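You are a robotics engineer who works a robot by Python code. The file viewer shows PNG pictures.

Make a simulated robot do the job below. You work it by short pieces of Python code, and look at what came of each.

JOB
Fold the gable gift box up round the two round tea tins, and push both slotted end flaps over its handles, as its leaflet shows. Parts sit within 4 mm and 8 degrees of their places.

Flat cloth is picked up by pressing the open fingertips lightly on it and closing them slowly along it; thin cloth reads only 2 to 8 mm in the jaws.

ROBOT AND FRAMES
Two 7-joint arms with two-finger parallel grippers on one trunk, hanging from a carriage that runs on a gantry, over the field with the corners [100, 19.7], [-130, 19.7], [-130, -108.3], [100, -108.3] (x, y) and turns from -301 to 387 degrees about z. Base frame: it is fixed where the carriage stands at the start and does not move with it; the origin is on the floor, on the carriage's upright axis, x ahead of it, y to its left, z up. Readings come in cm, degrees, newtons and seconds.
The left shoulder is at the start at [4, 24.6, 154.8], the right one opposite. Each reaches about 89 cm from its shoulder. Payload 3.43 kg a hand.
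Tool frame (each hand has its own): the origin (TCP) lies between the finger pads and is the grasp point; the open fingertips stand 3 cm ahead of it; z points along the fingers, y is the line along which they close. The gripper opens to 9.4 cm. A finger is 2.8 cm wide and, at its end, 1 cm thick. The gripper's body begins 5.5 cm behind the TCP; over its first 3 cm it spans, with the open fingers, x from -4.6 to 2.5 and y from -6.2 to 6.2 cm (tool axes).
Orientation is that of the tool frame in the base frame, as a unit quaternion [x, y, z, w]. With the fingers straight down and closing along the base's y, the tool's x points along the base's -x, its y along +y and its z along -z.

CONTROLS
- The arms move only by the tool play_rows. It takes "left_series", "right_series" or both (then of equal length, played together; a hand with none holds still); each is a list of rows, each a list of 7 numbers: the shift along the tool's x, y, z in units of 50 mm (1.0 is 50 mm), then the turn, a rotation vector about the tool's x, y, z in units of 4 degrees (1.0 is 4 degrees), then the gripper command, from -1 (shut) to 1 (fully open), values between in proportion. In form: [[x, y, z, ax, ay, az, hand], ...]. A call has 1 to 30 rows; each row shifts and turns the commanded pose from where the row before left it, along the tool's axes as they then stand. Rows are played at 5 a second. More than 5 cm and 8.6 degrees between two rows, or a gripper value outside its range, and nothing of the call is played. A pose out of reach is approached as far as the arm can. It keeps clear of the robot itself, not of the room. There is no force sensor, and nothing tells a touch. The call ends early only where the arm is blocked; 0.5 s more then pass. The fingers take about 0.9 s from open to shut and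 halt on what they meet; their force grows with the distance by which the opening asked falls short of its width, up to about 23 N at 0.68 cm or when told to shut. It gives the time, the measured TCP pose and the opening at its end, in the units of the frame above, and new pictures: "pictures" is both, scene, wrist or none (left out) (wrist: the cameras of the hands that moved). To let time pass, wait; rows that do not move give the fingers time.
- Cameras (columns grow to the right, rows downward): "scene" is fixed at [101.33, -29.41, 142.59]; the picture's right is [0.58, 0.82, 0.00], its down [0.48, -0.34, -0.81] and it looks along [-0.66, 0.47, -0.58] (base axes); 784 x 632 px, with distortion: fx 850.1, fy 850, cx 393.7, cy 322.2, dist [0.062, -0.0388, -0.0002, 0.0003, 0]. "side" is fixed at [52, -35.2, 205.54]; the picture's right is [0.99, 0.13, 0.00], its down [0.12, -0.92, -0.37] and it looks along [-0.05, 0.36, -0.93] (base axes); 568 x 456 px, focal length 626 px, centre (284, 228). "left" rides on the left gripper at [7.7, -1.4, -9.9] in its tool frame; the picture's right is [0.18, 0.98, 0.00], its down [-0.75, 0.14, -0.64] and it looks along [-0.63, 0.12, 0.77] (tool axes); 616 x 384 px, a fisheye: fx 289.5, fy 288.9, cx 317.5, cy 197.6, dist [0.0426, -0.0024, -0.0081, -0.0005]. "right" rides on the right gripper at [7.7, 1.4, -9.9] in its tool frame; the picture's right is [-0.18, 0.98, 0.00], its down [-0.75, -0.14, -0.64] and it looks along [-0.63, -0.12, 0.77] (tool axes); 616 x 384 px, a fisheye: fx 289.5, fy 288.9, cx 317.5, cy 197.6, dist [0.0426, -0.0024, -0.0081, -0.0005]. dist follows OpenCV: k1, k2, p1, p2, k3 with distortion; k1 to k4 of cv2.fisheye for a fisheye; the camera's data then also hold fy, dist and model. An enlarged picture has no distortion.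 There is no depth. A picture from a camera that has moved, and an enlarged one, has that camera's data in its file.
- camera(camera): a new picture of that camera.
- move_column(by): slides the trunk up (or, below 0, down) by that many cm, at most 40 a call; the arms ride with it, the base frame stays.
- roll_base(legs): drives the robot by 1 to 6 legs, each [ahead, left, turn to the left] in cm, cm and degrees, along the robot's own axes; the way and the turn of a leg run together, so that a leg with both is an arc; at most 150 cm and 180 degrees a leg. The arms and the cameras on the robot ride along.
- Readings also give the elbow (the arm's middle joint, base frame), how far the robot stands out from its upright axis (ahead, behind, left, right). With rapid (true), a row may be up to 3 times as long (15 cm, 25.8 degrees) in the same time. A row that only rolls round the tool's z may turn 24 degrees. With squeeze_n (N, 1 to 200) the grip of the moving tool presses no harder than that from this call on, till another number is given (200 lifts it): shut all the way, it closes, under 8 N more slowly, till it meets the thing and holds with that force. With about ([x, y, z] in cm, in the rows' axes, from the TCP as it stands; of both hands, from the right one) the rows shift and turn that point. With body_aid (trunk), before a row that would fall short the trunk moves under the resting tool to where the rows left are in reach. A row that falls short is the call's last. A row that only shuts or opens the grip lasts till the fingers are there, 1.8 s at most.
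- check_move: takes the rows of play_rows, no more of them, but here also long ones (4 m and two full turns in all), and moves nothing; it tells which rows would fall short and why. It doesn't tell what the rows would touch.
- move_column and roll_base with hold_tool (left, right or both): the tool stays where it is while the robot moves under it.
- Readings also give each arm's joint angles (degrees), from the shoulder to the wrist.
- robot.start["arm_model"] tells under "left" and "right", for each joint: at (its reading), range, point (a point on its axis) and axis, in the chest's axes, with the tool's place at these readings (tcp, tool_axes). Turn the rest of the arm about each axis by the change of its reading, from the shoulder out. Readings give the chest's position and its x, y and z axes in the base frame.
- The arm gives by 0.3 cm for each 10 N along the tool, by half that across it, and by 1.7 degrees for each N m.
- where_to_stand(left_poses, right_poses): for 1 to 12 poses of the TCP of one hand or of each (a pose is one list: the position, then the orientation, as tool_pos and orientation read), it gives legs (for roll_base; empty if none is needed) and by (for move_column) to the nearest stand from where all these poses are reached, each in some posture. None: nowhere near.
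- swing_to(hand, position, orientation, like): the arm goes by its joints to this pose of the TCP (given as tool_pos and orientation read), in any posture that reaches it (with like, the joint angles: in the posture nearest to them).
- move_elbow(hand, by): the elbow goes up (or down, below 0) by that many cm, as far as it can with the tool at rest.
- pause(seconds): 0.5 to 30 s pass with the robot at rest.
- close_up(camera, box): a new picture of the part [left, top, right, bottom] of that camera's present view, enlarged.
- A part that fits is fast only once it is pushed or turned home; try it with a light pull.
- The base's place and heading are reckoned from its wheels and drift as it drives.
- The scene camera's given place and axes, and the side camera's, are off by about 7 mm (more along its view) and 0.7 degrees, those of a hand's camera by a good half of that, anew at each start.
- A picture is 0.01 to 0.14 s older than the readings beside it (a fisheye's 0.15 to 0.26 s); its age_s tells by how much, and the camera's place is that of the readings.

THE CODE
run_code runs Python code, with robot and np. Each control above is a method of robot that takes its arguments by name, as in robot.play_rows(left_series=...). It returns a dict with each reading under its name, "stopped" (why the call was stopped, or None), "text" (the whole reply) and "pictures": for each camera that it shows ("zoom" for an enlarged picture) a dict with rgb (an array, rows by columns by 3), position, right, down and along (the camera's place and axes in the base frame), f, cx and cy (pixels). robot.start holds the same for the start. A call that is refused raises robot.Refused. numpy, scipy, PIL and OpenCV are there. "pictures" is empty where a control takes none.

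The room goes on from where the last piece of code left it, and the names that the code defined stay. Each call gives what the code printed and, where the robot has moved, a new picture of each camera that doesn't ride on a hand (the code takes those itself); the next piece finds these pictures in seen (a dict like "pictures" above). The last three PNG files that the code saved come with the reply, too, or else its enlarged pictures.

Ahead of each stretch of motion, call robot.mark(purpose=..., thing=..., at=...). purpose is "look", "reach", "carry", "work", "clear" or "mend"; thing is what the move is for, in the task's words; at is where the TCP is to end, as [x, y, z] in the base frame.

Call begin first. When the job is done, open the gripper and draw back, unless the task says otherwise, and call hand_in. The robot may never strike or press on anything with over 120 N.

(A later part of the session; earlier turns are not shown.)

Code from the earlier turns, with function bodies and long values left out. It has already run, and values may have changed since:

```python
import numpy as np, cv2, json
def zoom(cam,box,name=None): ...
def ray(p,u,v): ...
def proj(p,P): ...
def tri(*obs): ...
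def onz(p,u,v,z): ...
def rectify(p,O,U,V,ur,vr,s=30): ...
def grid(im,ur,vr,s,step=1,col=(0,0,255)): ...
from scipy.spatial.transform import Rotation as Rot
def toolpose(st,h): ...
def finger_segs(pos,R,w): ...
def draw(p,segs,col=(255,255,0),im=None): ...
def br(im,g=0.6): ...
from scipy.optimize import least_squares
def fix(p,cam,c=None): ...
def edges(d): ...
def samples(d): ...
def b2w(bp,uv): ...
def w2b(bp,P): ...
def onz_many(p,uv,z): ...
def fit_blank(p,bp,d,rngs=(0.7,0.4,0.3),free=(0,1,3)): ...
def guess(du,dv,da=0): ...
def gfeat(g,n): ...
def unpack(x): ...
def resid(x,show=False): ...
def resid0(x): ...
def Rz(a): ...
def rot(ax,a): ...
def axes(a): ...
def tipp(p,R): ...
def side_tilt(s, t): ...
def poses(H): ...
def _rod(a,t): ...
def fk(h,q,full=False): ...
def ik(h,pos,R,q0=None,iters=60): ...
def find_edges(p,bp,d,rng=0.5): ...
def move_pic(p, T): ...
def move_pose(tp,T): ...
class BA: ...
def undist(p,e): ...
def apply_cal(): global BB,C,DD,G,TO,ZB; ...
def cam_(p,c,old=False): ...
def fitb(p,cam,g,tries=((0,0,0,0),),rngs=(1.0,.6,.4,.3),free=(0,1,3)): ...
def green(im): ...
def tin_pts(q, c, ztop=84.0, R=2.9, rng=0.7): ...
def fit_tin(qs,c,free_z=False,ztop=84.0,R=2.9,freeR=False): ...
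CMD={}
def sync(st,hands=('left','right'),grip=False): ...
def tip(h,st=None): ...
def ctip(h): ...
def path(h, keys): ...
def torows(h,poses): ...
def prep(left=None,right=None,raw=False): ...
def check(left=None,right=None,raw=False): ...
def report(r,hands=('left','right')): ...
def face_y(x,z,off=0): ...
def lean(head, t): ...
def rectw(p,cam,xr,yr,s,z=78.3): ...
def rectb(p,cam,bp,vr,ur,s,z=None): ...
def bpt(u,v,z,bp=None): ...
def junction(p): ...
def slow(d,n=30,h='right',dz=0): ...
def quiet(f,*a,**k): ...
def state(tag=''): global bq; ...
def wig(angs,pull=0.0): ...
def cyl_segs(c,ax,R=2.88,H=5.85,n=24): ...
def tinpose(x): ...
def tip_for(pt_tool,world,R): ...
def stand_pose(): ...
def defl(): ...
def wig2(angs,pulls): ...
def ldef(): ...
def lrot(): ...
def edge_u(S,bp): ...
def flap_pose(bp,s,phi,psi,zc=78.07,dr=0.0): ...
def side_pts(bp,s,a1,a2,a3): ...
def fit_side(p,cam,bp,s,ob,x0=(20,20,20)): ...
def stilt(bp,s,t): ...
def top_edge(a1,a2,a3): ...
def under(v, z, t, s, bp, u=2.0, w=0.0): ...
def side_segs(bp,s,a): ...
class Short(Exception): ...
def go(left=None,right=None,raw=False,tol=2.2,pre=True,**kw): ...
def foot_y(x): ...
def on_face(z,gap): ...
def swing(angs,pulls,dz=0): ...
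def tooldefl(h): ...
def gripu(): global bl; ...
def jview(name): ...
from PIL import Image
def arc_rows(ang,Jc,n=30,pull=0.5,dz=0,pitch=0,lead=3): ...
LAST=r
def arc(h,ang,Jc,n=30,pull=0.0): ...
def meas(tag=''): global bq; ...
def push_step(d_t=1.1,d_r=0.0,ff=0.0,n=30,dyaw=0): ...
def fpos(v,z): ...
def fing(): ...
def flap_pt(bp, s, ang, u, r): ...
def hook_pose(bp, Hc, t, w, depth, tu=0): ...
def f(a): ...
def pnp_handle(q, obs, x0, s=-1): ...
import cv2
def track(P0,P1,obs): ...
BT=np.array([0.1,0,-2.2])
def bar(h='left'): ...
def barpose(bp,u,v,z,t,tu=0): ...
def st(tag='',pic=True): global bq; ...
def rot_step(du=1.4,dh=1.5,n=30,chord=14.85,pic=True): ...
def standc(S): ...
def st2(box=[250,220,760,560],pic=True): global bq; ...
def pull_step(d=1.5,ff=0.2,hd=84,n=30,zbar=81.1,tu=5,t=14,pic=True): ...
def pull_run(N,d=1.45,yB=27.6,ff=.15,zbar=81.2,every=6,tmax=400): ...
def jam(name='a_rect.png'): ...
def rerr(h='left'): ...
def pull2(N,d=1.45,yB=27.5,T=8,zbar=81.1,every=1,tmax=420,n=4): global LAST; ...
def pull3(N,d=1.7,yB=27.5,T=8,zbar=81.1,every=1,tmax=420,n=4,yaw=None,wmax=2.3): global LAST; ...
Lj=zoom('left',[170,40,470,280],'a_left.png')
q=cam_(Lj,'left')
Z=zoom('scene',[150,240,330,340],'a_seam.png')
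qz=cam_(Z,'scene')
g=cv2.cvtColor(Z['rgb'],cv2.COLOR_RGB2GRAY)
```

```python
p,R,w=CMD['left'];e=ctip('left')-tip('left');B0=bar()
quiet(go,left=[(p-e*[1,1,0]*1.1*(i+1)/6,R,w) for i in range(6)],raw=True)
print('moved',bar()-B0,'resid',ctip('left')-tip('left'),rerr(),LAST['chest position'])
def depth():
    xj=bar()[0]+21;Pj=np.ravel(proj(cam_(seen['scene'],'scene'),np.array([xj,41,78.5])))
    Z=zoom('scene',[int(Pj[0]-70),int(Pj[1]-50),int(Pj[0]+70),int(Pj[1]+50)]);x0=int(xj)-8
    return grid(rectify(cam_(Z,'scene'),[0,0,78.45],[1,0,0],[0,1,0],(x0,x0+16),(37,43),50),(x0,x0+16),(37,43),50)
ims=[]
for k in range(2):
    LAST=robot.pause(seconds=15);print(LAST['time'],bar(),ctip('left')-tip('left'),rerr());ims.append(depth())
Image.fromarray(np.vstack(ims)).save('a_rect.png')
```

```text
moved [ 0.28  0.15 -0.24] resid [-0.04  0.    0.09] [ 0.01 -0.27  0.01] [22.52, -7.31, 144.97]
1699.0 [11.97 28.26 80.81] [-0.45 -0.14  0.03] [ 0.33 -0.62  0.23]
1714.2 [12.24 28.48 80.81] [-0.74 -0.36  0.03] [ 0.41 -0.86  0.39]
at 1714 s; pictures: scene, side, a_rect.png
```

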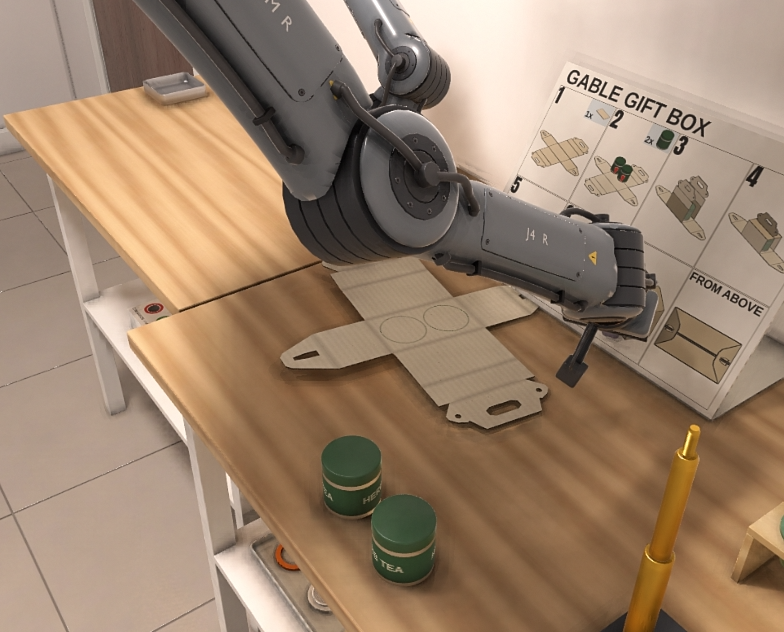

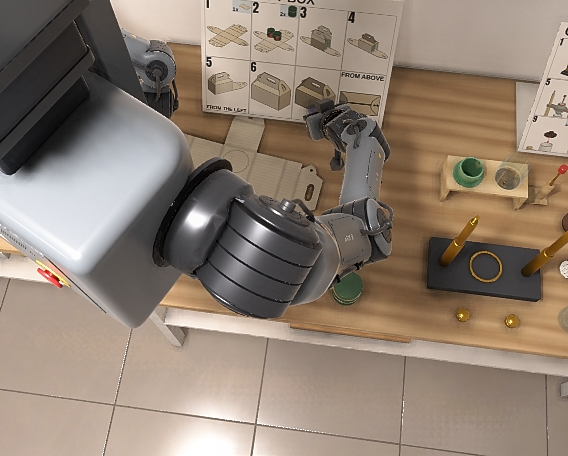

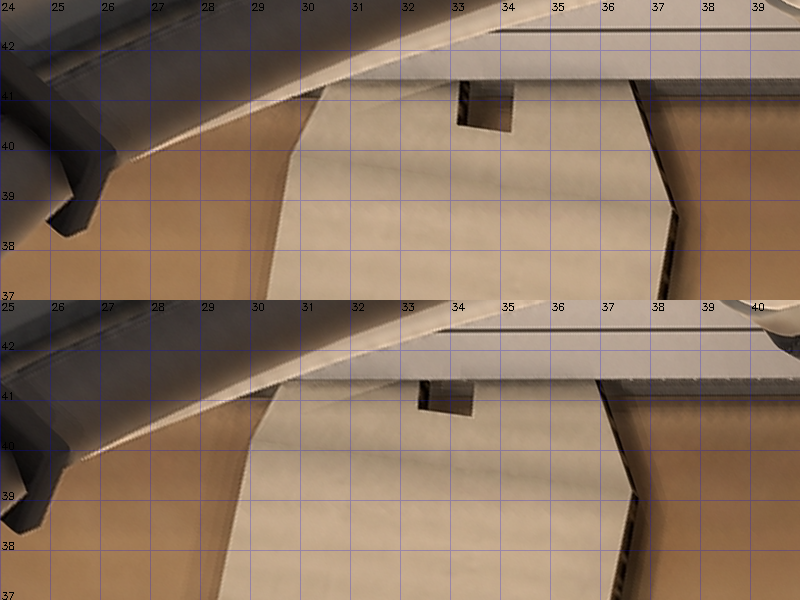

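```python
def depth2(show=None):
    xj=bar()[0]+21;Pj=np.ravel(proj(cam_(seen['side'],'side'),np.array([xj,40,78.5])))
    Z=zoom('side',[int(Pj[0]-50),int(Pj[1]-40),int(Pj[0]+50),int(Pj[1]+40)]);x0=int(xj)-8
    im=rectify(cam_(Z,'side'),[0,0,78.45],[1,0,0],[0,1,0],(x0,x0+16),(37,43),50)
    return grid(im,(x0,x0+16),(37,43),50)
ims=[depth2()]
pull3(8,d=2.1,yB=27.4,yaw=83,T=6,wmax=1.8,every=2,zbar=81.2);ims.append(depth2())
pull3(8,d=2.1,yB=27.4,yaw=83,T=6,wmax=1.8,every=2,zbar=81.2);ims.append(depth2())
Image.fromarray(np.vstack(ims)).save('a_rect.png')
```

```text
t 1733.8 bar [12.62 27.98 81.08] defl 1.7 [-1.52 -0.87 -0.01] rot [ 1.   -1.53  0.13] ch [22.89, -7.24] w 1.3 1.32 R [0.93 1.45]
t 1749.5 bar [12.65 27.43 81.37] defl 2.03 [-1.69 -0.95 -0.2 ] rot [ 1.04 -2.    0.71] ch [22.75, -7.29] w 1.36 1.37 R [0.99 1.45]
t 1763.3 bar [12.52 27.53 81.3 ] defl 2.09 [-1.69 -1.15 -0.23] rot [ 1.02 -2.01  0.55] ch [22.74, -7.29] w 1.36 1.36 R [1.21 1.56]
t 1777.1 bar [12.53 27.24 81.16] defl 2.09 [-1.79 -0.95 -0.12] rot [ 1.04 -1.84  0.62] ch [22.73, -7.29] w 1.37 1.37 R [1.24 1.56]
wall 67
t 1791.0 bar [12.34 27.41 81.21] defl 2.09 [-1.77 -1.05 -0.15] rot [ 1.11 -1.93  0.54] ch [22.73, -7.29] w 1.35 1.35 R [1.26 1.55]
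t 1805.0 bar [12.09 27.46 81.1 ] defl 2.08 [-1.8  -1.1  -0.05] rot [ 1.18 -2.02  0.53] ch [22.74, -7.28] w 1.35 1.3 R [1.21 1.45]
t 1818.8 bar [12.09 27.35 81.25] defl 2.09 [-1.86 -1.06 -0.13] rot [ 1.02 -1.84  0.46] ch [22.72, -7.29] w 1.31 1.31 R [1.22 1.44]
t 1832.7 bar [11.8  27.48 81.37] defl 2.15 [-1.88 -1.06 -0.24] rot [ 1.15 -2.02  0.28] ch [22.74, -7.29] w 1.3 1.31 R [1.23 1.44]
wall 66
at 1833 s; pictures: scene, side, a_rect.png
```

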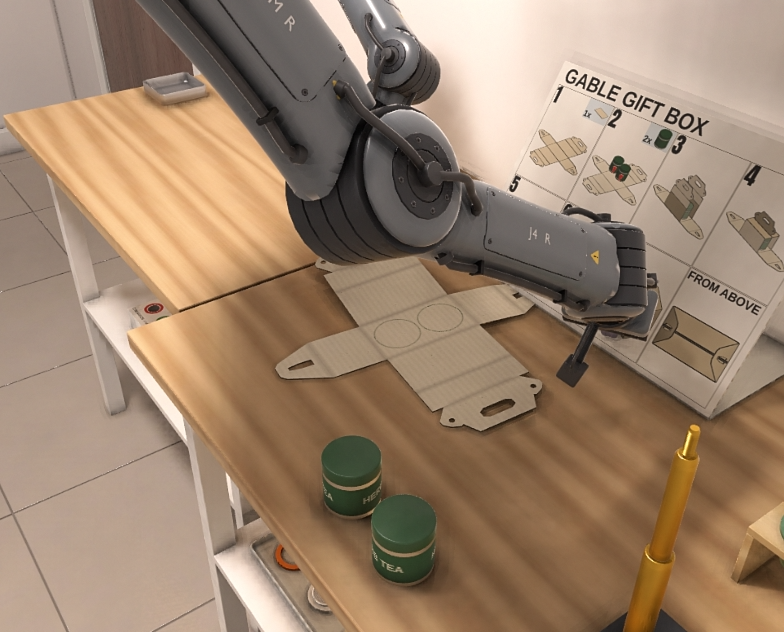

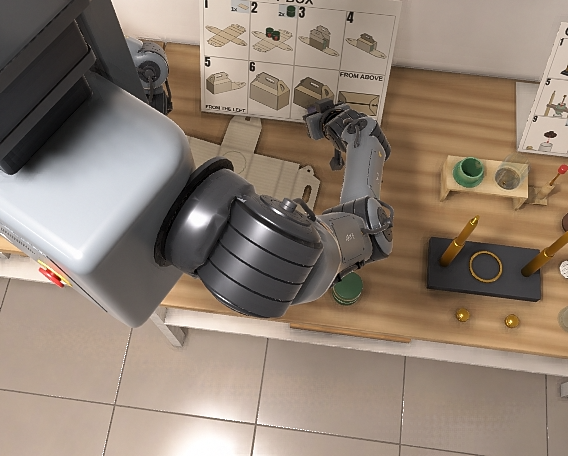

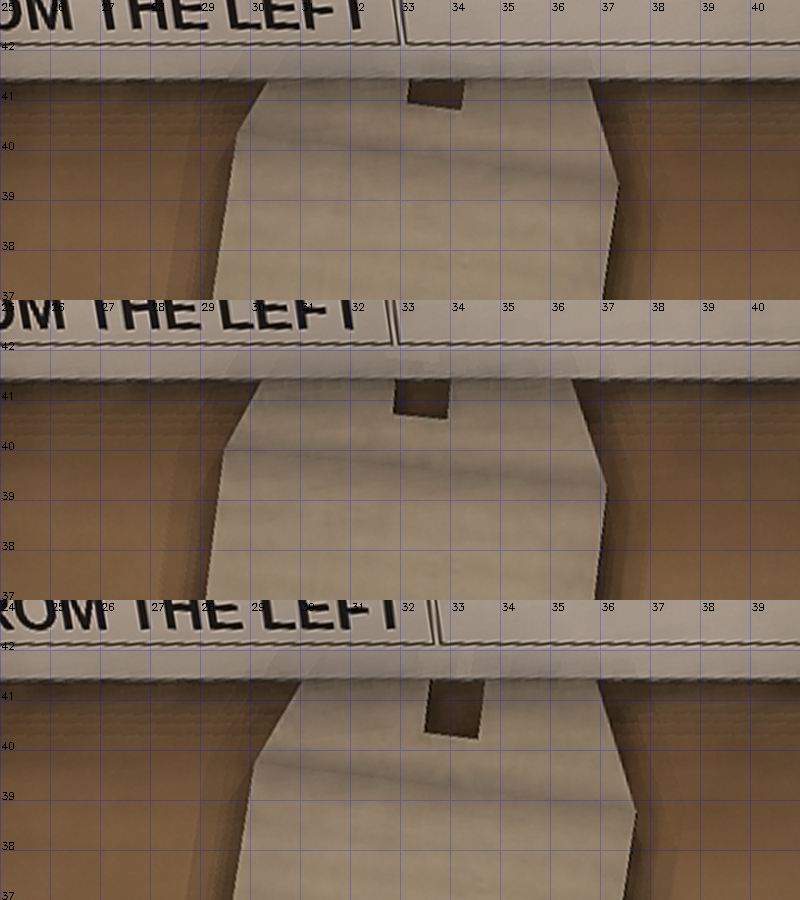

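```python
A=zoom('scene',[664,300,784,430],'a_1.png')
B=zoom('side',[488,10,568,170],'a_2.png')
p3=robot.camera(camera="left");Image.fromarray(p3['pictures']['left']['rgb']).resize((1232,768)).save('a_3.png')
```

```text
at 1836 s; pictures: a_1.png, a_2.png, a_3.png
```

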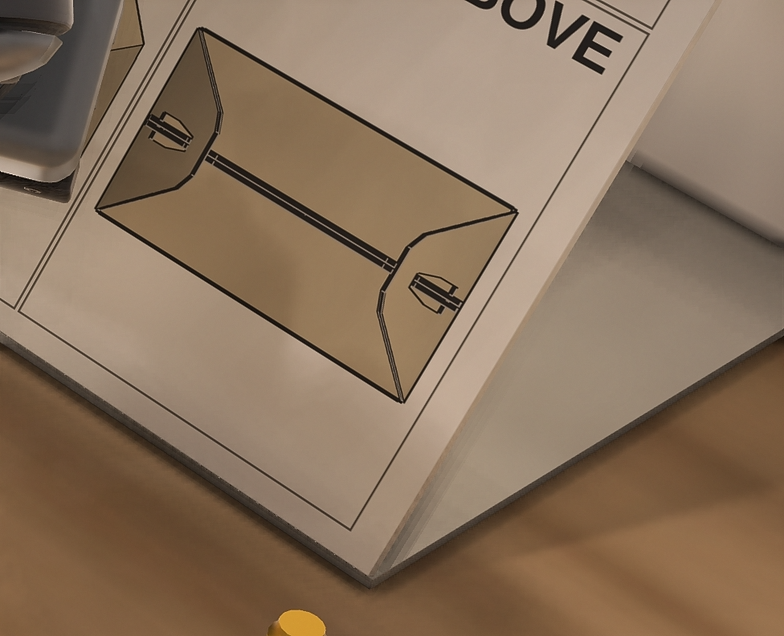

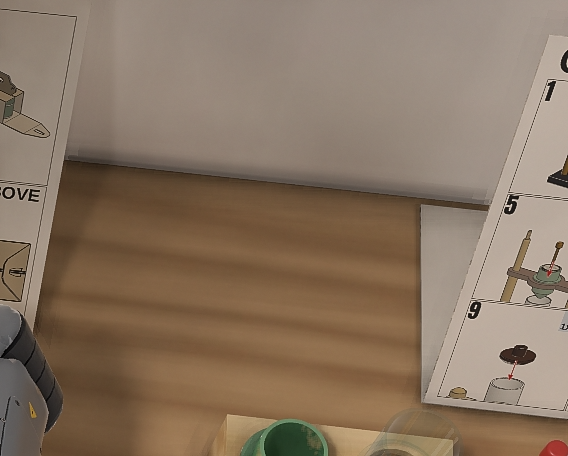

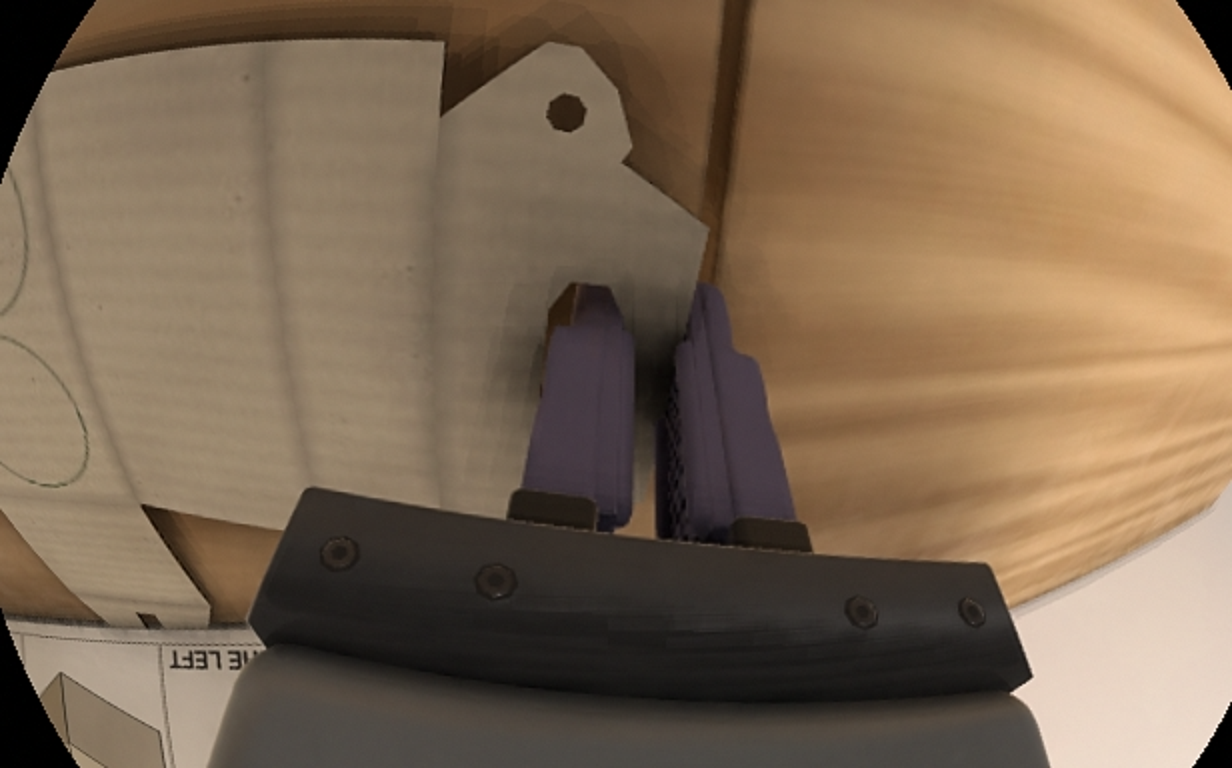

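```python
qa=cam_(A,'scene');print(onz(qa,640,166,78.3),onz(qa,372,582,78.3),onz(qa,780,335,78.3))
Pp=np.ravel(proj(cam_(seen['scene'],'scene'),onz(qa,640,166,78.3)));print(Pp)
A2=zoom('scene',[744,305,784,365],'a_1.png')
qd=cam_(seen['side'],'side');print(onz(qd,203,112,78.3))
```

```text
[57.86 60.63 78.3 ] [64.04 41.6  78.3 ] [64.14 57.37 78.3 ]
[764.94 333.98]
[22.31 41.32 78.3 ]
at 1838 s; pictures: a_1.png
```

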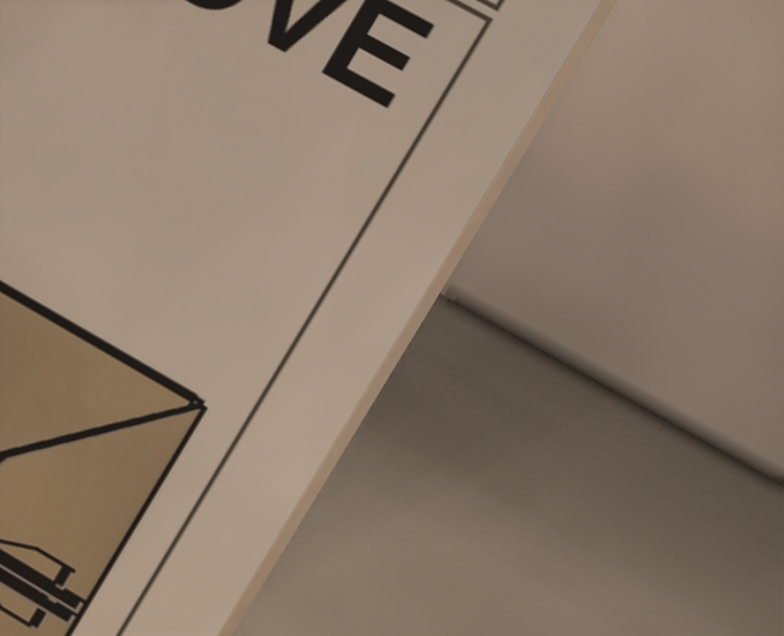

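```python
PV=np.array([30.0,41.4,0])
def angB(): d=bar()-PV;return np.degrees(np.arctan2(d[1],d[0]))%360
A0=angB();H0=82.5
def hd_est(): return H0+angB()-A0
def pry(N,d=1.9,beta=0.0,T=3,zbar=81.1,every=1,wmax=2.0,hmin=56,t=14,n=6,maxmv=.9):
    # beta: angle of the pull from -V towards -U
    global LAST
    r0=tip('right')
    for k in range(N):
        h=hd_est();U_,V_=axes(h);dirn=-V_*np.cos(np.radians(beta))-U_*np.sin(np.radians(beta))
        e=ctip('left')-tip('left');B=bar();mv=(d*dirn-e)*[1,1,0];nm=np.linalg.norm(mv)
        if nm>maxmv: mv*=maxmv/nm
        mv[2]=np.clip(zbar-B[2],-.5,.5)*.6
        p,R0,w=CMD['left'];c0=ctip('left');R1=rot(V_,-5)@stilt(np.r_[0,0,0,h-.5],-1,t)
        rv=Rot.from_matrix(R1@R0.T).as_rotvec();rv*=min(1,np.radians(4)/np.linalg.norm(rv));out=[]
        for i in range(n):
            s=(i+1)/n;Rn=Rot.from_rotvec(rv*s).as_matrix()@R0;out.append((c0+R0@BT+mv*s-Rn@BT-3*Rn[:,2],Rn,w))
        quiet(go,left=out,raw=True,tol=2.9,pre=(k%4==0))
        e1=ctip('left')-tip('left');w1=LAST['left_gripper_width']
        if w1<wmax and T: LAST=robot.pause(seconds=T)
        e=ctip('left')-tip('left');w_=LAST['left_gripper_width'];U_,V_=axes(hd_est())
        if k%every==every-1 or k==N-1: print('t',LAST['time'],'hd %.1f r %.2f'%(hd_est(),np.linalg.norm((bar()-PV)[:2])),'bar',bar(),'defl -v,-u',np.array([-e1@V_,-e1@U_]),np.array([-e@V_,-e@U_]),'w',w1,w_,'R',(ctip('right')-tip('right'))[:2])
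        if not(1.1<w_<wmax) or np.linalg.norm(tip('right')-r0)>1.0 or hd_est()<hmin:
            print('break',k,LAST['time'],bar(),e,w_,tip('right'));break
def depth3(x0=23):
    Pj=np.ravel(proj(cam_(seen['side'],'side'),np.array([x0+8,40,78.5])))
    Z=zoom('side',[int(Pj[0]-55),int(Pj[1]-42),int(Pj[0]+55),int(Pj[1]+42)])
    im=rectify(cam_(Z,'side'),[0,0,78.45],[1,0,0],[0,1,0],(x0-2,x0+16),(35,43),50)
    return grid(im,(x0-2,x0+16),(35,43),50)
robot.mark(purpose="mend",thing="left handle of the wedged blank, levering its tip out of the stand",at=[8.5,34,82])
ims=[depth3()]
pry(6,d=1.75,beta=15);ims.append(depth3())
Image.fromarray(np.vstack(ims)).save('a_rect.png')
```

```text
t 1842.6 hd 81.1 r 22.93 bar [11.46 27.91 81.01] defl -v,-u [1.26 0.86] [1.25 0.84] w 1.31 1.3 R [1.24 1.45]
t 1847.1 hd 80.1 r 22.90 bar [11.24 28.27 80.95] defl -v,-u [1.46 0.72] [1.41 0.82] w 1.34 1.29 R [1.23 1.45]
t 1851.6 hd 78.6 r 22.95 bar [10.87 28.73 81.06] defl -v,-u [1.35 0.76] [1.21 0.86] w 1.29 1.29 R [1.23 1.45]
t 1856.1 hd 77.1 r 22.88 bar [10.6  29.26 81.26] defl -v,-u [1.36 0.72] [1.31 0.96] w 1.3 1.31 R [1.22 1.45]
t 1860.8 hd 75.6 r 22.83 bar [10.33 29.81 81.13] defl -v,-u [1.43 0.77] [1.29 0.96] w 1.36 1.32 R [1.22 1.45]
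t 1865.3 hd 74.0 r 22.76 bar [10.08 30.38 81.05] defl -v,-u [1.51 0.8 ] [1.27 0.97] w 1.35 1.28 R [1.21 1.45]
at 1865 s; pictures: scene, side, a_rect.png
```

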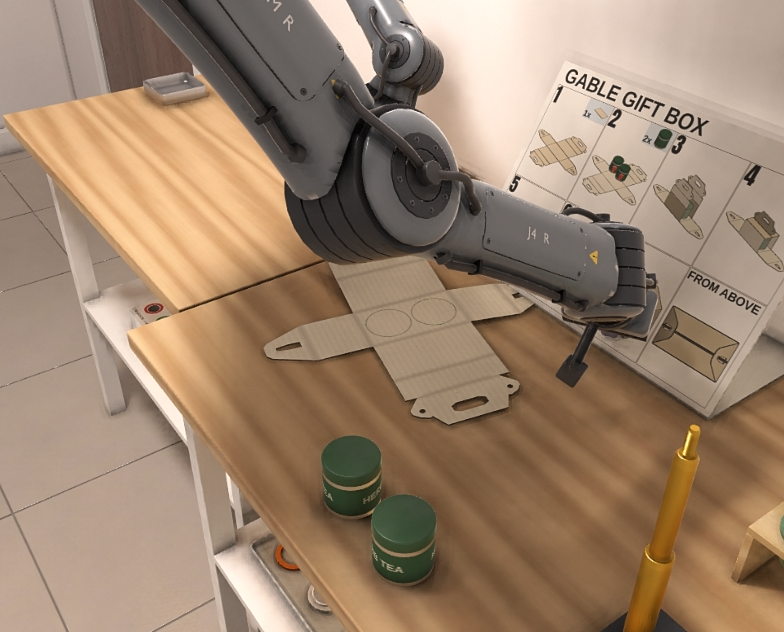

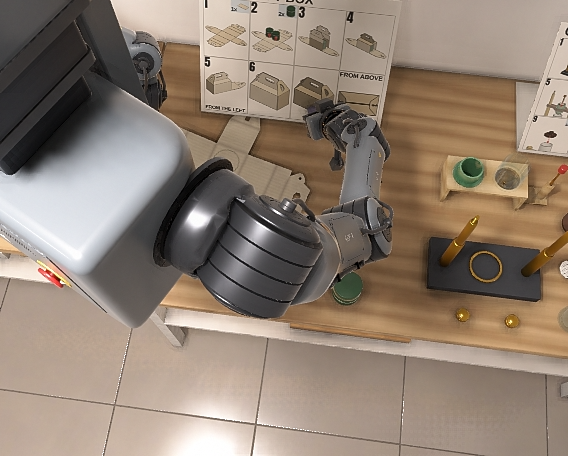

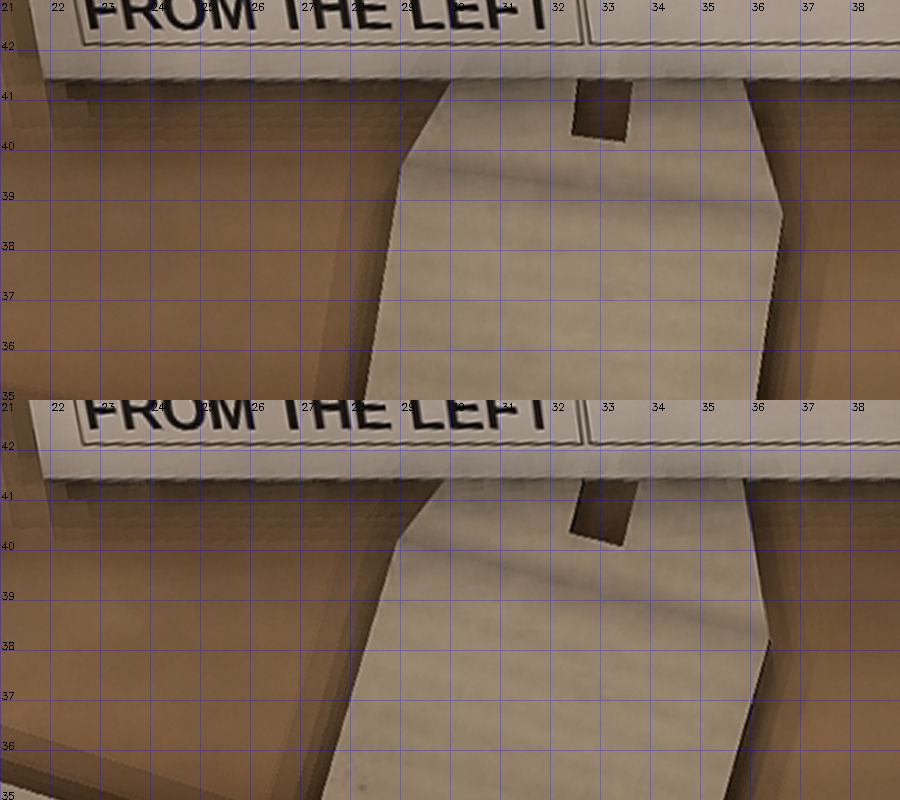

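```python
ims=[]
pry(5,d=2.35,beta=8,T=0,n=5,maxmv=1.0,hmin=64,wmax=2.4);ims.append(depth3())
Image.fromarray(np.vstack(ims)).save('a_rect.png')
```

```text
t 1868.6 hd 72.6 r 22.70 bar [ 9.87 30.91 81.02] defl -v,-u [1.78 0.93] [1.78 0.93] w 1.32 1.32 R [1.21 1.45]
t 1869.8 hd 71.6 r 22.64 bar [ 9.74 31.3  81.02] defl -v,-u [2.08 0.7 ] [2.08 0.7 ] w 1.33 1.33 R [1.21 1.46]
t 1871.1 hd 70.1 r 22.57 bar [ 9.55 31.85 81.17] defl -v,-u [1.96 0.83] [1.96 0.83] w 1.32 1.32 R [1.21 1.46]
t 1872.5 hd 69.4 r 22.53 bar [ 9.47 32.13 81.01] defl -v,-u [2.14 0.59] [2.14 0.59] w 1.38 1.38 R [1.21 1.46]
t 1873.9 hd 68.0 r 22.44 bar [ 9.33 32.67 80.97] defl -v,-u [2.01 0.84] [2.01 0.84] w 1.38 1.38 R [1.21 1.46]
at 1874 s; pictures: scene, side, a_rect.png
```

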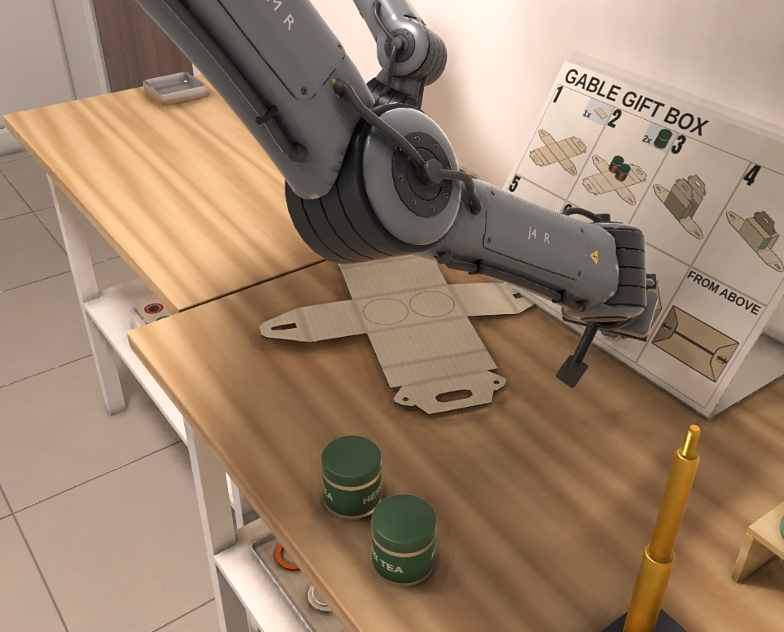

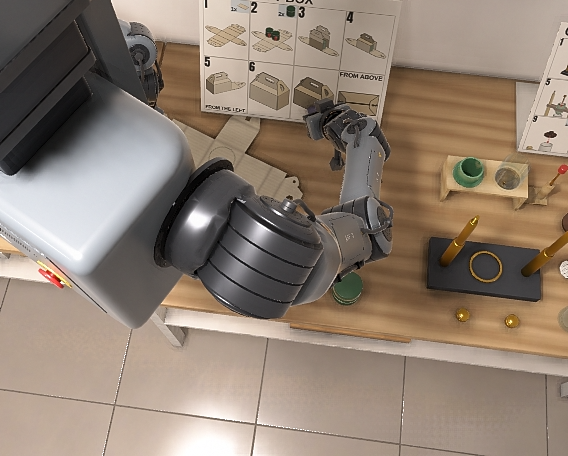

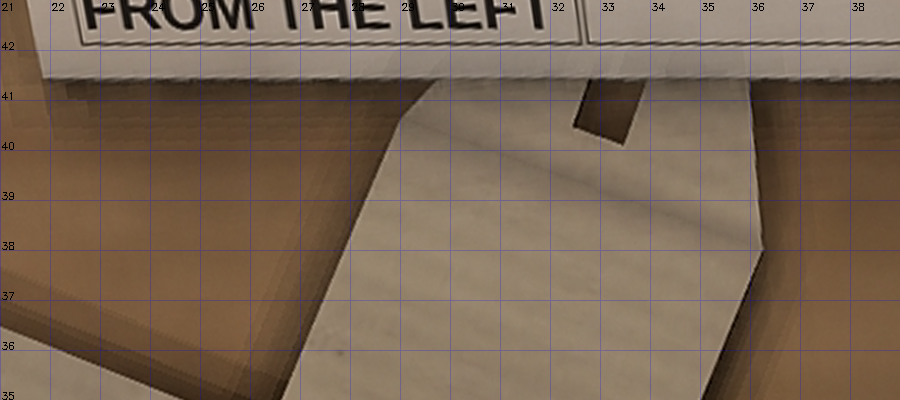

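```python
def dvu():
    e=ctip('left')-tip('left');U_,V_=axes(hd_est());return np.array([-e@V_,-e@U_,e[2]])
p,R,w=CMD['left']
for sq in (20,16,12,9,6):
    quiet(go,left=[(p,R,0.0)]*4,raw=True,tol=3,pre=False,squeeze_n=sq)
    print(sq,LAST['time'],'w',LAST['left_gripper_width'],dvu(),'hd',round(hd_est(),1))
    if LAST['left_gripper_width']>1.75: break
quiet(go,left=[(p,R,0.0)]*5,raw=True,tol=3,pre=False);print('hold',LAST['left_gripper_width'],dvu())
quiet(go,left=[(p,R,0.0)]*5,raw=True,tol=3,pre=False,squeeze_n=200);print('back',LAST['left_gripper_width'],dvu())
Lj=zoom('left',[170,40,470,280],'a_left.png')
```

```text
20 1876.8 w 1.31 [1.81 1.14 0.14] hd 67.2
16 1877.7 w 1.33 [1.78 1.16 0.13] hd 67.1
12 1878.6 w 1.36 [1.77 1.18 0.12] hd 67.1
9 1879.5 w 1.41 [1.75 1.14 0.12] hd 67.1
6 1881.2 w 1.81 [1.73 1.01 0.07] hd 67.3
hold 2.0 [1.57 1.1  0.11]
back 1.34 [1.75 1.08 0.08]
at 1884 s; pictures: scene, side, a_left.png
```

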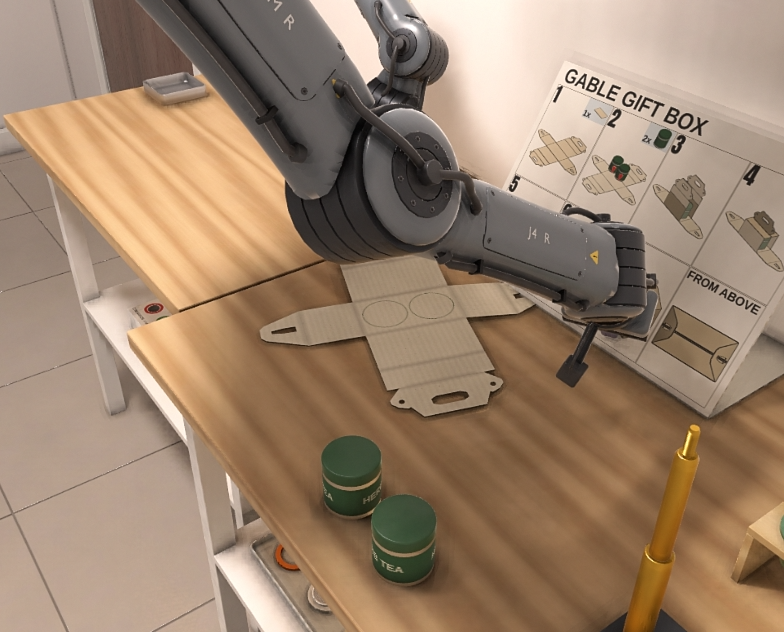

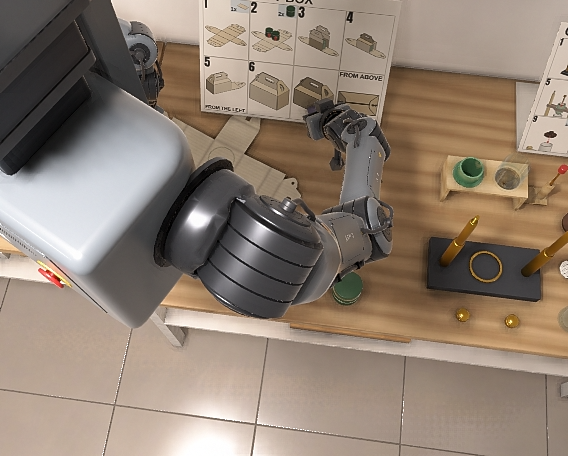

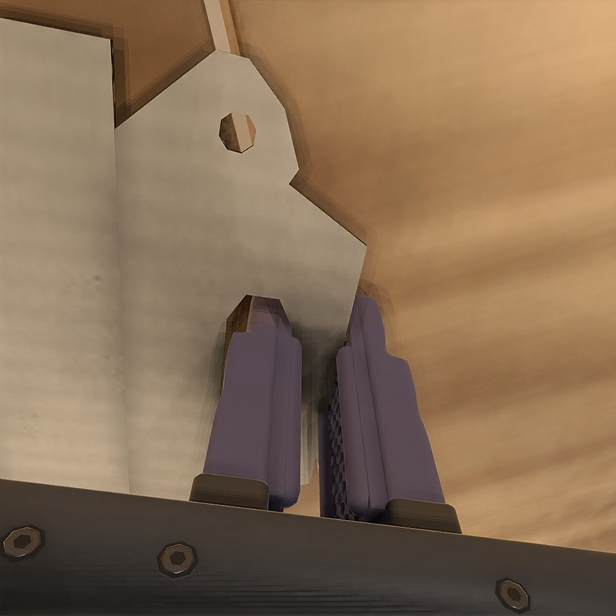

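```python
for sq in (7.5,6,4.5,3):
    quiet(go,left=[(p,R,0.0)]*3,raw=True,tol=3,pre=False,squeeze_n=sq);a=LAST['left_gripper_width']
    LAST=robot.pause(seconds=1.5);b_=LAST['left_gripper_width'];LAST=robot.pause(seconds=1.5)
    print(sq,LAST['time'],'w',a,b_,LAST['left_gripper_width'],dvu(),'hd',round(hd_est(),1),rerr(),LAST['chest position'])
    if LAST['left_gripper_width']>3.2: break
quiet(go,left=[(p,R,0.0)]*5,raw=True,tol=3,pre=False,squeeze_n=200);print('back',LAST['left_gripper_width'],dvu())
Lj=zoom('left',[170,40,470,280],'a_left.png');report(LAST)
```

```text
7.5 1889.3 w 1.4 1.39 1.39 [1.71 1.09 0.04] hd 67.2 [ 0.59 -2.02 -0.02] [22.82, -7.36, 144.89]
6 1893.4 w 1.65 1.83 1.83 [1.6  1.1  0.17] hd 67.0 [ 0.39 -1.99 -0.32] [22.8, -7.36, 144.86]
4.5 1897.9 w 2.41 2.55 2.55 [1.32 0.96 0.07] hd 66.7 [ 0.17 -1.45 -0.22] [22.77, -7.37, 144.86]
3 1902.2 w 3.19 3.29 3.29 [1.08 0.81 0.05] hd 66.6 [ 0.37 -1.57 -0.41] [22.63, -7.34, 144.9]
back 1.31 [1.89 1.05 0.14]
t 1903.3 stopped None chest [22.7, -7.22, 144.99]
left tip [ 8.87 32.99 78.88] err [ 2.05  0.23 -0.11] rot err [ 0.29 -1.95  0.18] w 1.31 q [47.3, 43.3, -102.0, 88.3, -58.7, -34.2, 139.3]
right tip [47.84 42.67 81.32] err [-1.06 -1.4  -0.07] rot err [-0.44  1.39  2.52] w 0.0 q [29.9, 9.5, -49.0, 45.7, -30.3, -7.1, 16.4]
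at 1903 s; pictures: scene, side, a_left.png
```

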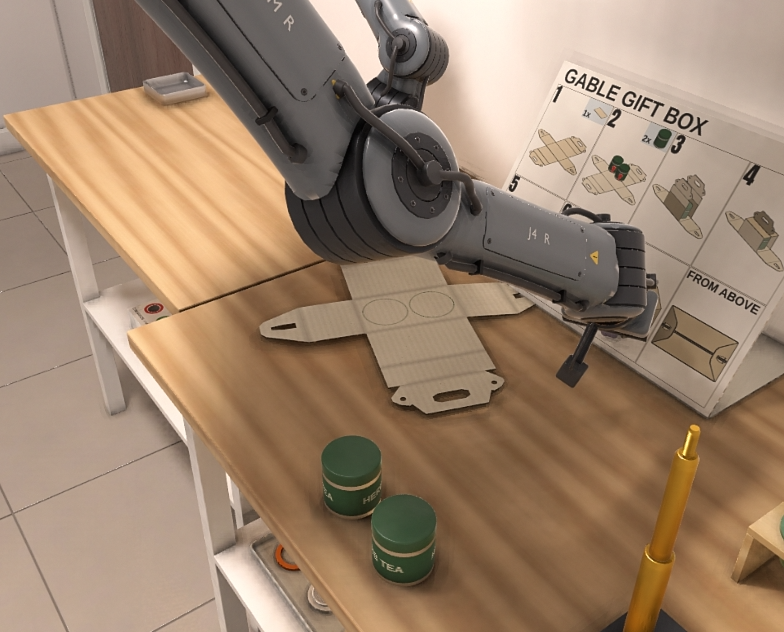

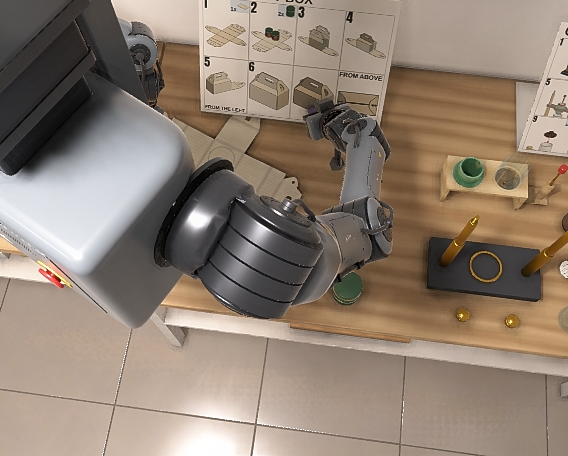

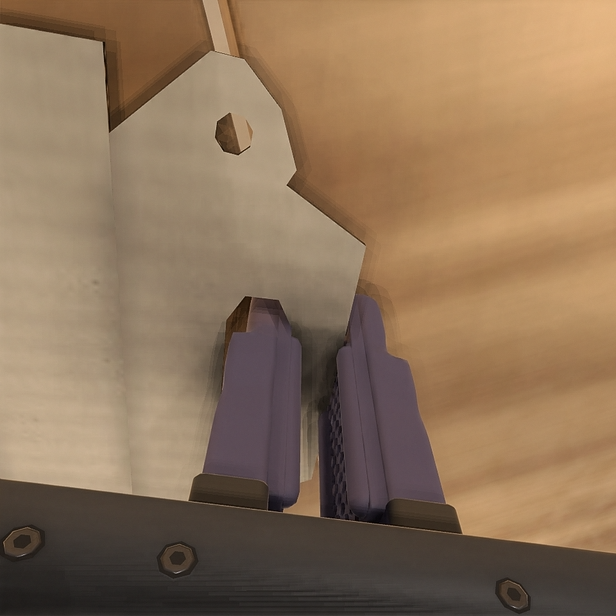

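```python
AM=robot.start['arm_model']
def jac(h,q):
    m=AM[h];Rr_=np.eye(3);tr=np.zeros(3);P=[];A=[]
    for a0,pt,ax,qq in zip(m['at'],m['point'],m['axis'],q):
        pt=Rr_@np.array(pt)+tr;ax=Rr_@np.array(ax);P.append(pt);A.append(ax)
        Q=Rot.from_rotvec(ax*np.radians(qq-a0)).as_matrix();Rr_=Q@Rr_;tr=Q@(tr-pt)+pt
    tcp=Rr_@np.array(m['tcp'])+tr;Rt_=Rr_@np.array(m['tool_axes']).T
    return np.array(P),np.array(A),tcp,Rt_
Rc=Rz(63.0)
data=[('right',[36.0,-0.4,-22.4,31.9,-21.6,-16.4,4.5],(-0.23,-1.22,0.29),(0.62,0.08,1.21),3),
('right',[3.6,6.9,-55.6,81.0,-3.3,-74.2,67.4],(-0.05,0.02,0.92),(-0.16,0.33,0.23),3),
('right',[1.4,11.4,-52.6,85.4,-10.4,-71.4,65.6],(-0.61,0.63,0.81),(0.88,1.67,-0.39),3),
('right',[29.2,10.6,-48.5,48.0,-29.1,-8.7,17.0],(-0.22,-0.86,0.11),(-0.16,0.56,0.95),3),
('right',[29.9,9.5,-49.0,45.7,-30.3,-7.1,16.4],(-1.06,-1.4,-0.07),(-0.44,1.39,2.52),3),
('left',[11.7,42.7,-69.5,87.4,17.4,-26.4,53.9],(0.17,-1.1,0.3),(-0.15,-0.43,-0.84),3),
('left',[51.7,14,-104.5,70.7,-69.2,-26.4,171.3],(1.14,0.62,0.61),(1.47,-1.36,1.22),.8),
('left',[47.3,43.3,-102,88.3,-58.7,-34.2,139.3],(2.05,0.23,-0.11),(0.29,-1.95,0.18),.8),
('left',[66.4,-0.2,-129,62.4,-74.2,-21.2,155.7],(0.88,0.49,-0.02),(0.69,-0.89,0.64),.8)]
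def comp(h,q,cj,ct,off):
    P,A,tcp,Rt_=jac(h,q);c=tcp+off*Rt_[:,2]
    Jt=np.array([np.r_[np.cross(a,tcp-p),a] for p,a in zip(P,A)]).T;Jc_=np.array([np.cross(a,c-p) for p,a in zip(P,A)]).T
    C=Jt@np.diag(cj)@Jc_.T;C[:3]+=np.diag([ct,ct,0]);return C,Rt_
W=np.array([1,1,1,57.3*.6,57.3*.6,57.3*.6])
def resid(x,show=False):
    cj=np.r_[1,1,np.exp(x[0]),np.exp(x[1]),np.exp(x[2]),np.exp(x[3]),np.exp(x[3])]*1e-5;ct=np.exp(x[4])*.01;r=[]
    for h,q,e,ro,off in data:
        C,_=comp(h,q,cj,ct,off);y=np.r_[Rc.T@e,Rc.T@np.radians(ro)]
        F=np.linalg.lstsq(C*W[:,None],y*W,rcond=None)[0];r.append((C@F-y)*W)
        if show: print(h,'F',(Rc@F).round(1),'res',r[-1].round(2))
    if show:
        print('K (N m/rad)',(1/cj/100).round(0),'ct',ct)
        C,Rt_=comp('left',AM['left']['at'],cj,ct,0);print('start pose cm/10N',(np.diag(Rt_.T@C[:3]@Rt_)*10).round(3))
        P,A,tcp,Rt_=jac('left',AM['left']['at']);print('deg/Nm',np.degrees(np.diag(Rt_.T@A.T@np.diag(cj)@A@Rt_)*100).round(2))
    return np.r_[np.concatenate(r),x*.03]
s_=least_squares(resid,np.array([.5,.3,1,1,0.]));resid(s_.x,True);print(np.sqrt(np.mean(s_.fun**2)))
```

```text
right F [ -36.8 -277.5  223. ] res [ 0.1  -0.02  0.1  -0.04  0.23  0.11]
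right F [ 17.9 -53.6  90.9] res [-0.11  0.04 -0.03 -0.09 -0.25 -0.08]
right F [-6.8  6.7  6.8] res [ 0.09  0.13 -0.12 -0.41 -0.4   0.38]
right F [  6.5 -98.2  89.4] res [ 0.02  0.   -0.06 -0.05 -0.12  0.07]
right F [   4.8 -155.3  141. ] res [-0.15  0.02  0.03 -0.11 -0.22 -0.11]
left F [-37.1 -39.   61.5] res [ 0.03  0.06 -0.02 -0.19  0.13  0.09]
left F [ 26.6  16.5 -29.6] res [ 0.29  0.03 -0.26 -0.12  0.26 -0.21]
left F [ 36.7  14.9 -78.4] res [-0.06 -0.01  0.04  0.01 -0.05  0.07]
left F [ 23.7  22.9 -43.1] res [-0.05  0.13  0.03 -0.15 -0.08 -0.2 ]
K (N m/rad) [1000. 1000.  443.  484.  714.  468.  468.] ct 0.0034913858683505395
start pose cm/10N [0.37 0.57 0.47]
deg/Nm [0.12 0.25 0.32]
0.1465580034285802
at 1903 s; pictures: none, as the robot has not moved
```

```python
quiet(go,left=[(p,R,0.0)]*3,raw=True,tol=3,pre=False,squeeze_n=3);LAST=robot.pause(seconds=2);print(3,LAST['left_gripper_width'],dvu())
for sq in (7,9,11,13,15,18,21):
    quiet(go,left=[(p,R,0.0)]*3,raw=True,tol=3,pre=False,squeeze_n=sq);a=LAST['left_gripper_width']
    LAST=robot.pause(seconds=1.5)
    print(sq,LAST['time'],'w',a,LAST['left_gripper_width'],dvu(),'hd',round(hd_est(),1))
    if LAST['left_gripper_width']<1.5: break
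quiet(go,left=[(p,R,0.0)]*2,raw=True,tol=3,pre=False,squeeze_n=200);print('back',LAST['left_gripper_width'],dvu())
Image.fromarray(depth3()).save('a_rect.png')
```

```text
3 3.21 [1.07 0.89 0.1 ]
7 1910.9 w 2.93 2.94 [1.22 0.77 0.11] hd 66.9
9 1913.9 w 2.3 2.1 [1.41 1.05 0.22] hd 66.7
11 1916.5 w 1.53 1.41 [1.64 1.02 0.13] hd 67.2
back 1.33 [1.76 1.2  0.03]
at 1917 s; pictures: scene, side, a_rect.png
```

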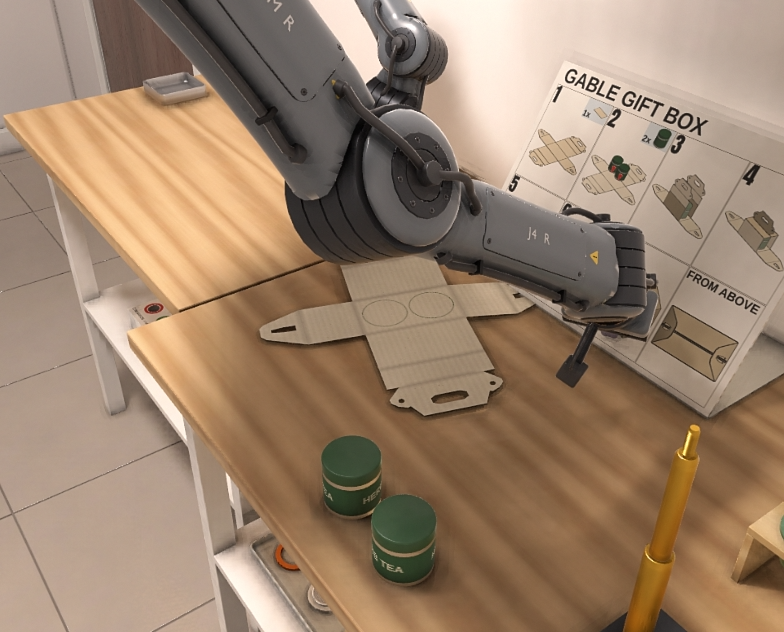

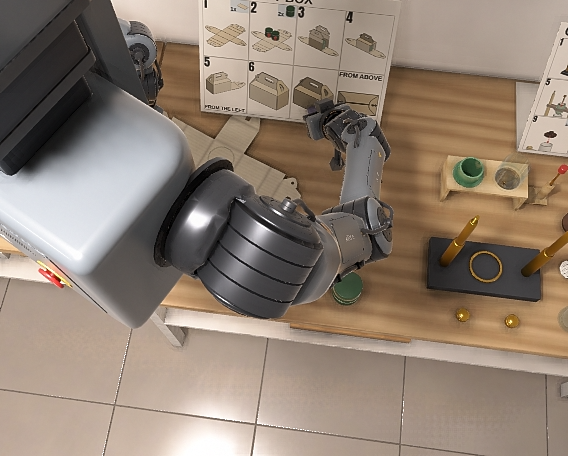

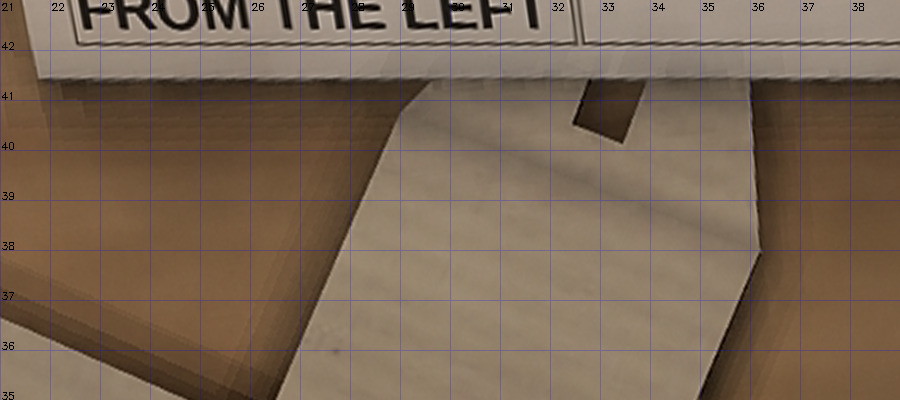

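```python
robot.mark(purpose="mend",thing="left handle of the wedged blank, drawing its tip out of the stand",at=[7,31,82])
def stage(d,beta=33,dR=(0,0,0),T=2.5,n=6,zbar=81.1,maxmv=1.0):
    global LAST
    h=hd_est();U_,V_=axes(h);dirn=-V_*np.cos(np.radians(beta))-U_*np.sin(np.radians(beta))
    e=ctip('left')-tip('left');B=bar();mv=(d*dirn-e)*[1,1,0];nm=np.linalg.norm(mv)
    if nm>maxmv: mv*=maxmv/nm
    mv[2]=np.clip(zbar-B[2],-.5,.5)*.6
    p,R,w=CMD['left'];pr,Rr_,wr=CMD['right'];dR=np.array(dR,float)
    kw=dict(left=[(p+mv*(i+1)/n,R,0.0) for i in range(n)])
    if dR.any(): kw['right']=[(pr+dR*min(1,(i+1)/(n-2)),Rr_,0.0) for i in range(n)]
    quiet(go,raw=True,tol=6,**kw);a=dvu()
    if T: LAST=robot.pause(seconds=T)
    print('t',LAST['time'],LAST['stopped'],'hd %.1f r %.2f'%(hd_est(),np.linalg.norm((bar()-PV)[:2])),'bar',bar(),'defl',a,dvu(),'w',LAST['left_gripper_width'],'R',tip('right'),(ctip('right')-tip('right')),'ch',LAST['chest position'][:2])
ims=[]
stage(2.6,dR=(.3,.3,-.05));stage(3.1,dR=(.3,.3,-.05));stage(3.1,T=5)
ims.append(depth3());Image.fromarray(np.vstack(ims)).save('a_rect.png')
```

```text
t 1921.2 None hd 67.0 r 22.54 bar [ 9.09 32.97 81.19] defl [ 2.07  1.3  -0.04] [ 2.06  1.3  -0.05] w 1.33 R [47.87 42.68 81.31] [1.47 1.75 0.02] ch [22.86, -7.3]
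t 1925.2 None hd 66.7 r 22.49 bar [ 9.1  33.1  81.06] defl [2.6  1.82 0.03] [2.57 1.84 0.03] w 1.34 R [47.76 42.65 81.25] [1.87 2.08 0.03] ch [22.83, -7.38]
t 1931.6 None hd 66.3 r 22.49 bar [ 9.03 33.26 81.15] defl [ 2.5   1.8  -0.04] [ 2.45  1.83 -0.04] w 1.33 R [47.76 42.65 81.25] [1.87 2.08 0.03] ch [22.82, -7.39]
at 1932 s; pictures: scene, side, a_rect.png
```

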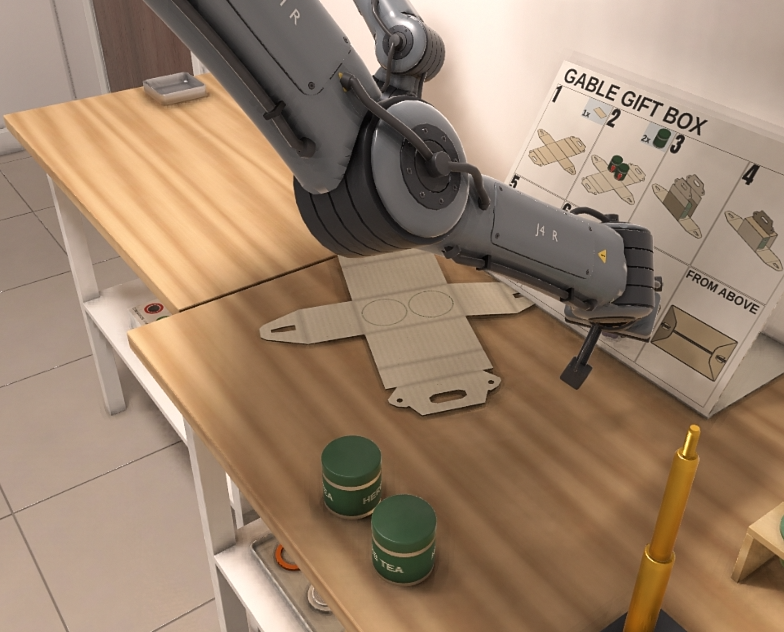

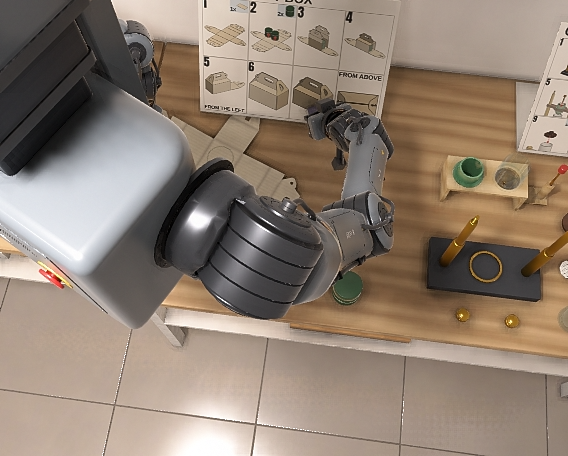

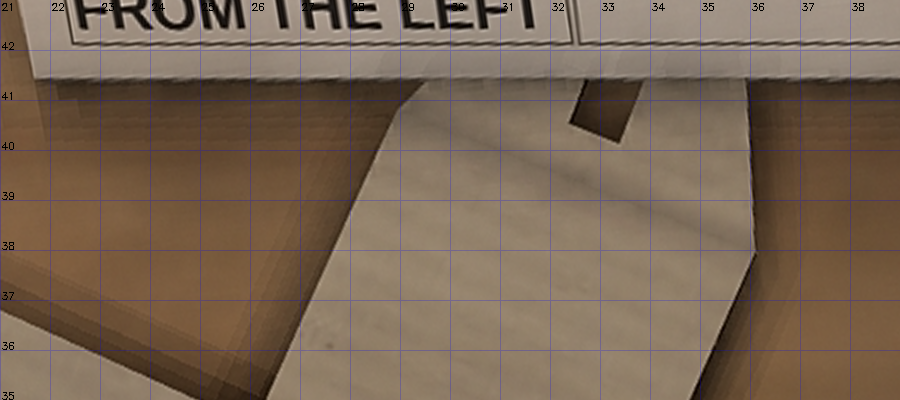

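```python
for d in (3.6,4.1,4.6):
    stage(d,beta=35,dR=(.35,.25,-.05),T=2)
    if LAST['left_gripper_width']>1.8: break
Image.fromarray(depth3()).save('a_rect.png');report(LAST)
```

```text
Traceback (most recent call last):
  File "code131", line 3, in <module>
    stage(d,beta=35,dR=(.35,.25,-.05),T=2)
    ~~~~~^^^^^^^^^^^^^^^^^^^^^^^^^^^^^^^^^
  File "code130", line 12, in stage
    quiet(go,raw=True,tol=6,**kw);a=dvu()
    ~~~~~^^^^^^^^^^^^^^^^^^^^^^^^
  File "code37", line 5, in quiet
    with contextlib.redirect_stdout(io.StringIO()): return f(*a,**k)
                                                           ~^^^^^^^^
  File "code66", line 12, in go
    print(r['text']);raise Short(str(bad))
                     ^^^^^^^^^^^^^^^^^^^^^
Short: []
at 1935 s; pictures: scene, side
```

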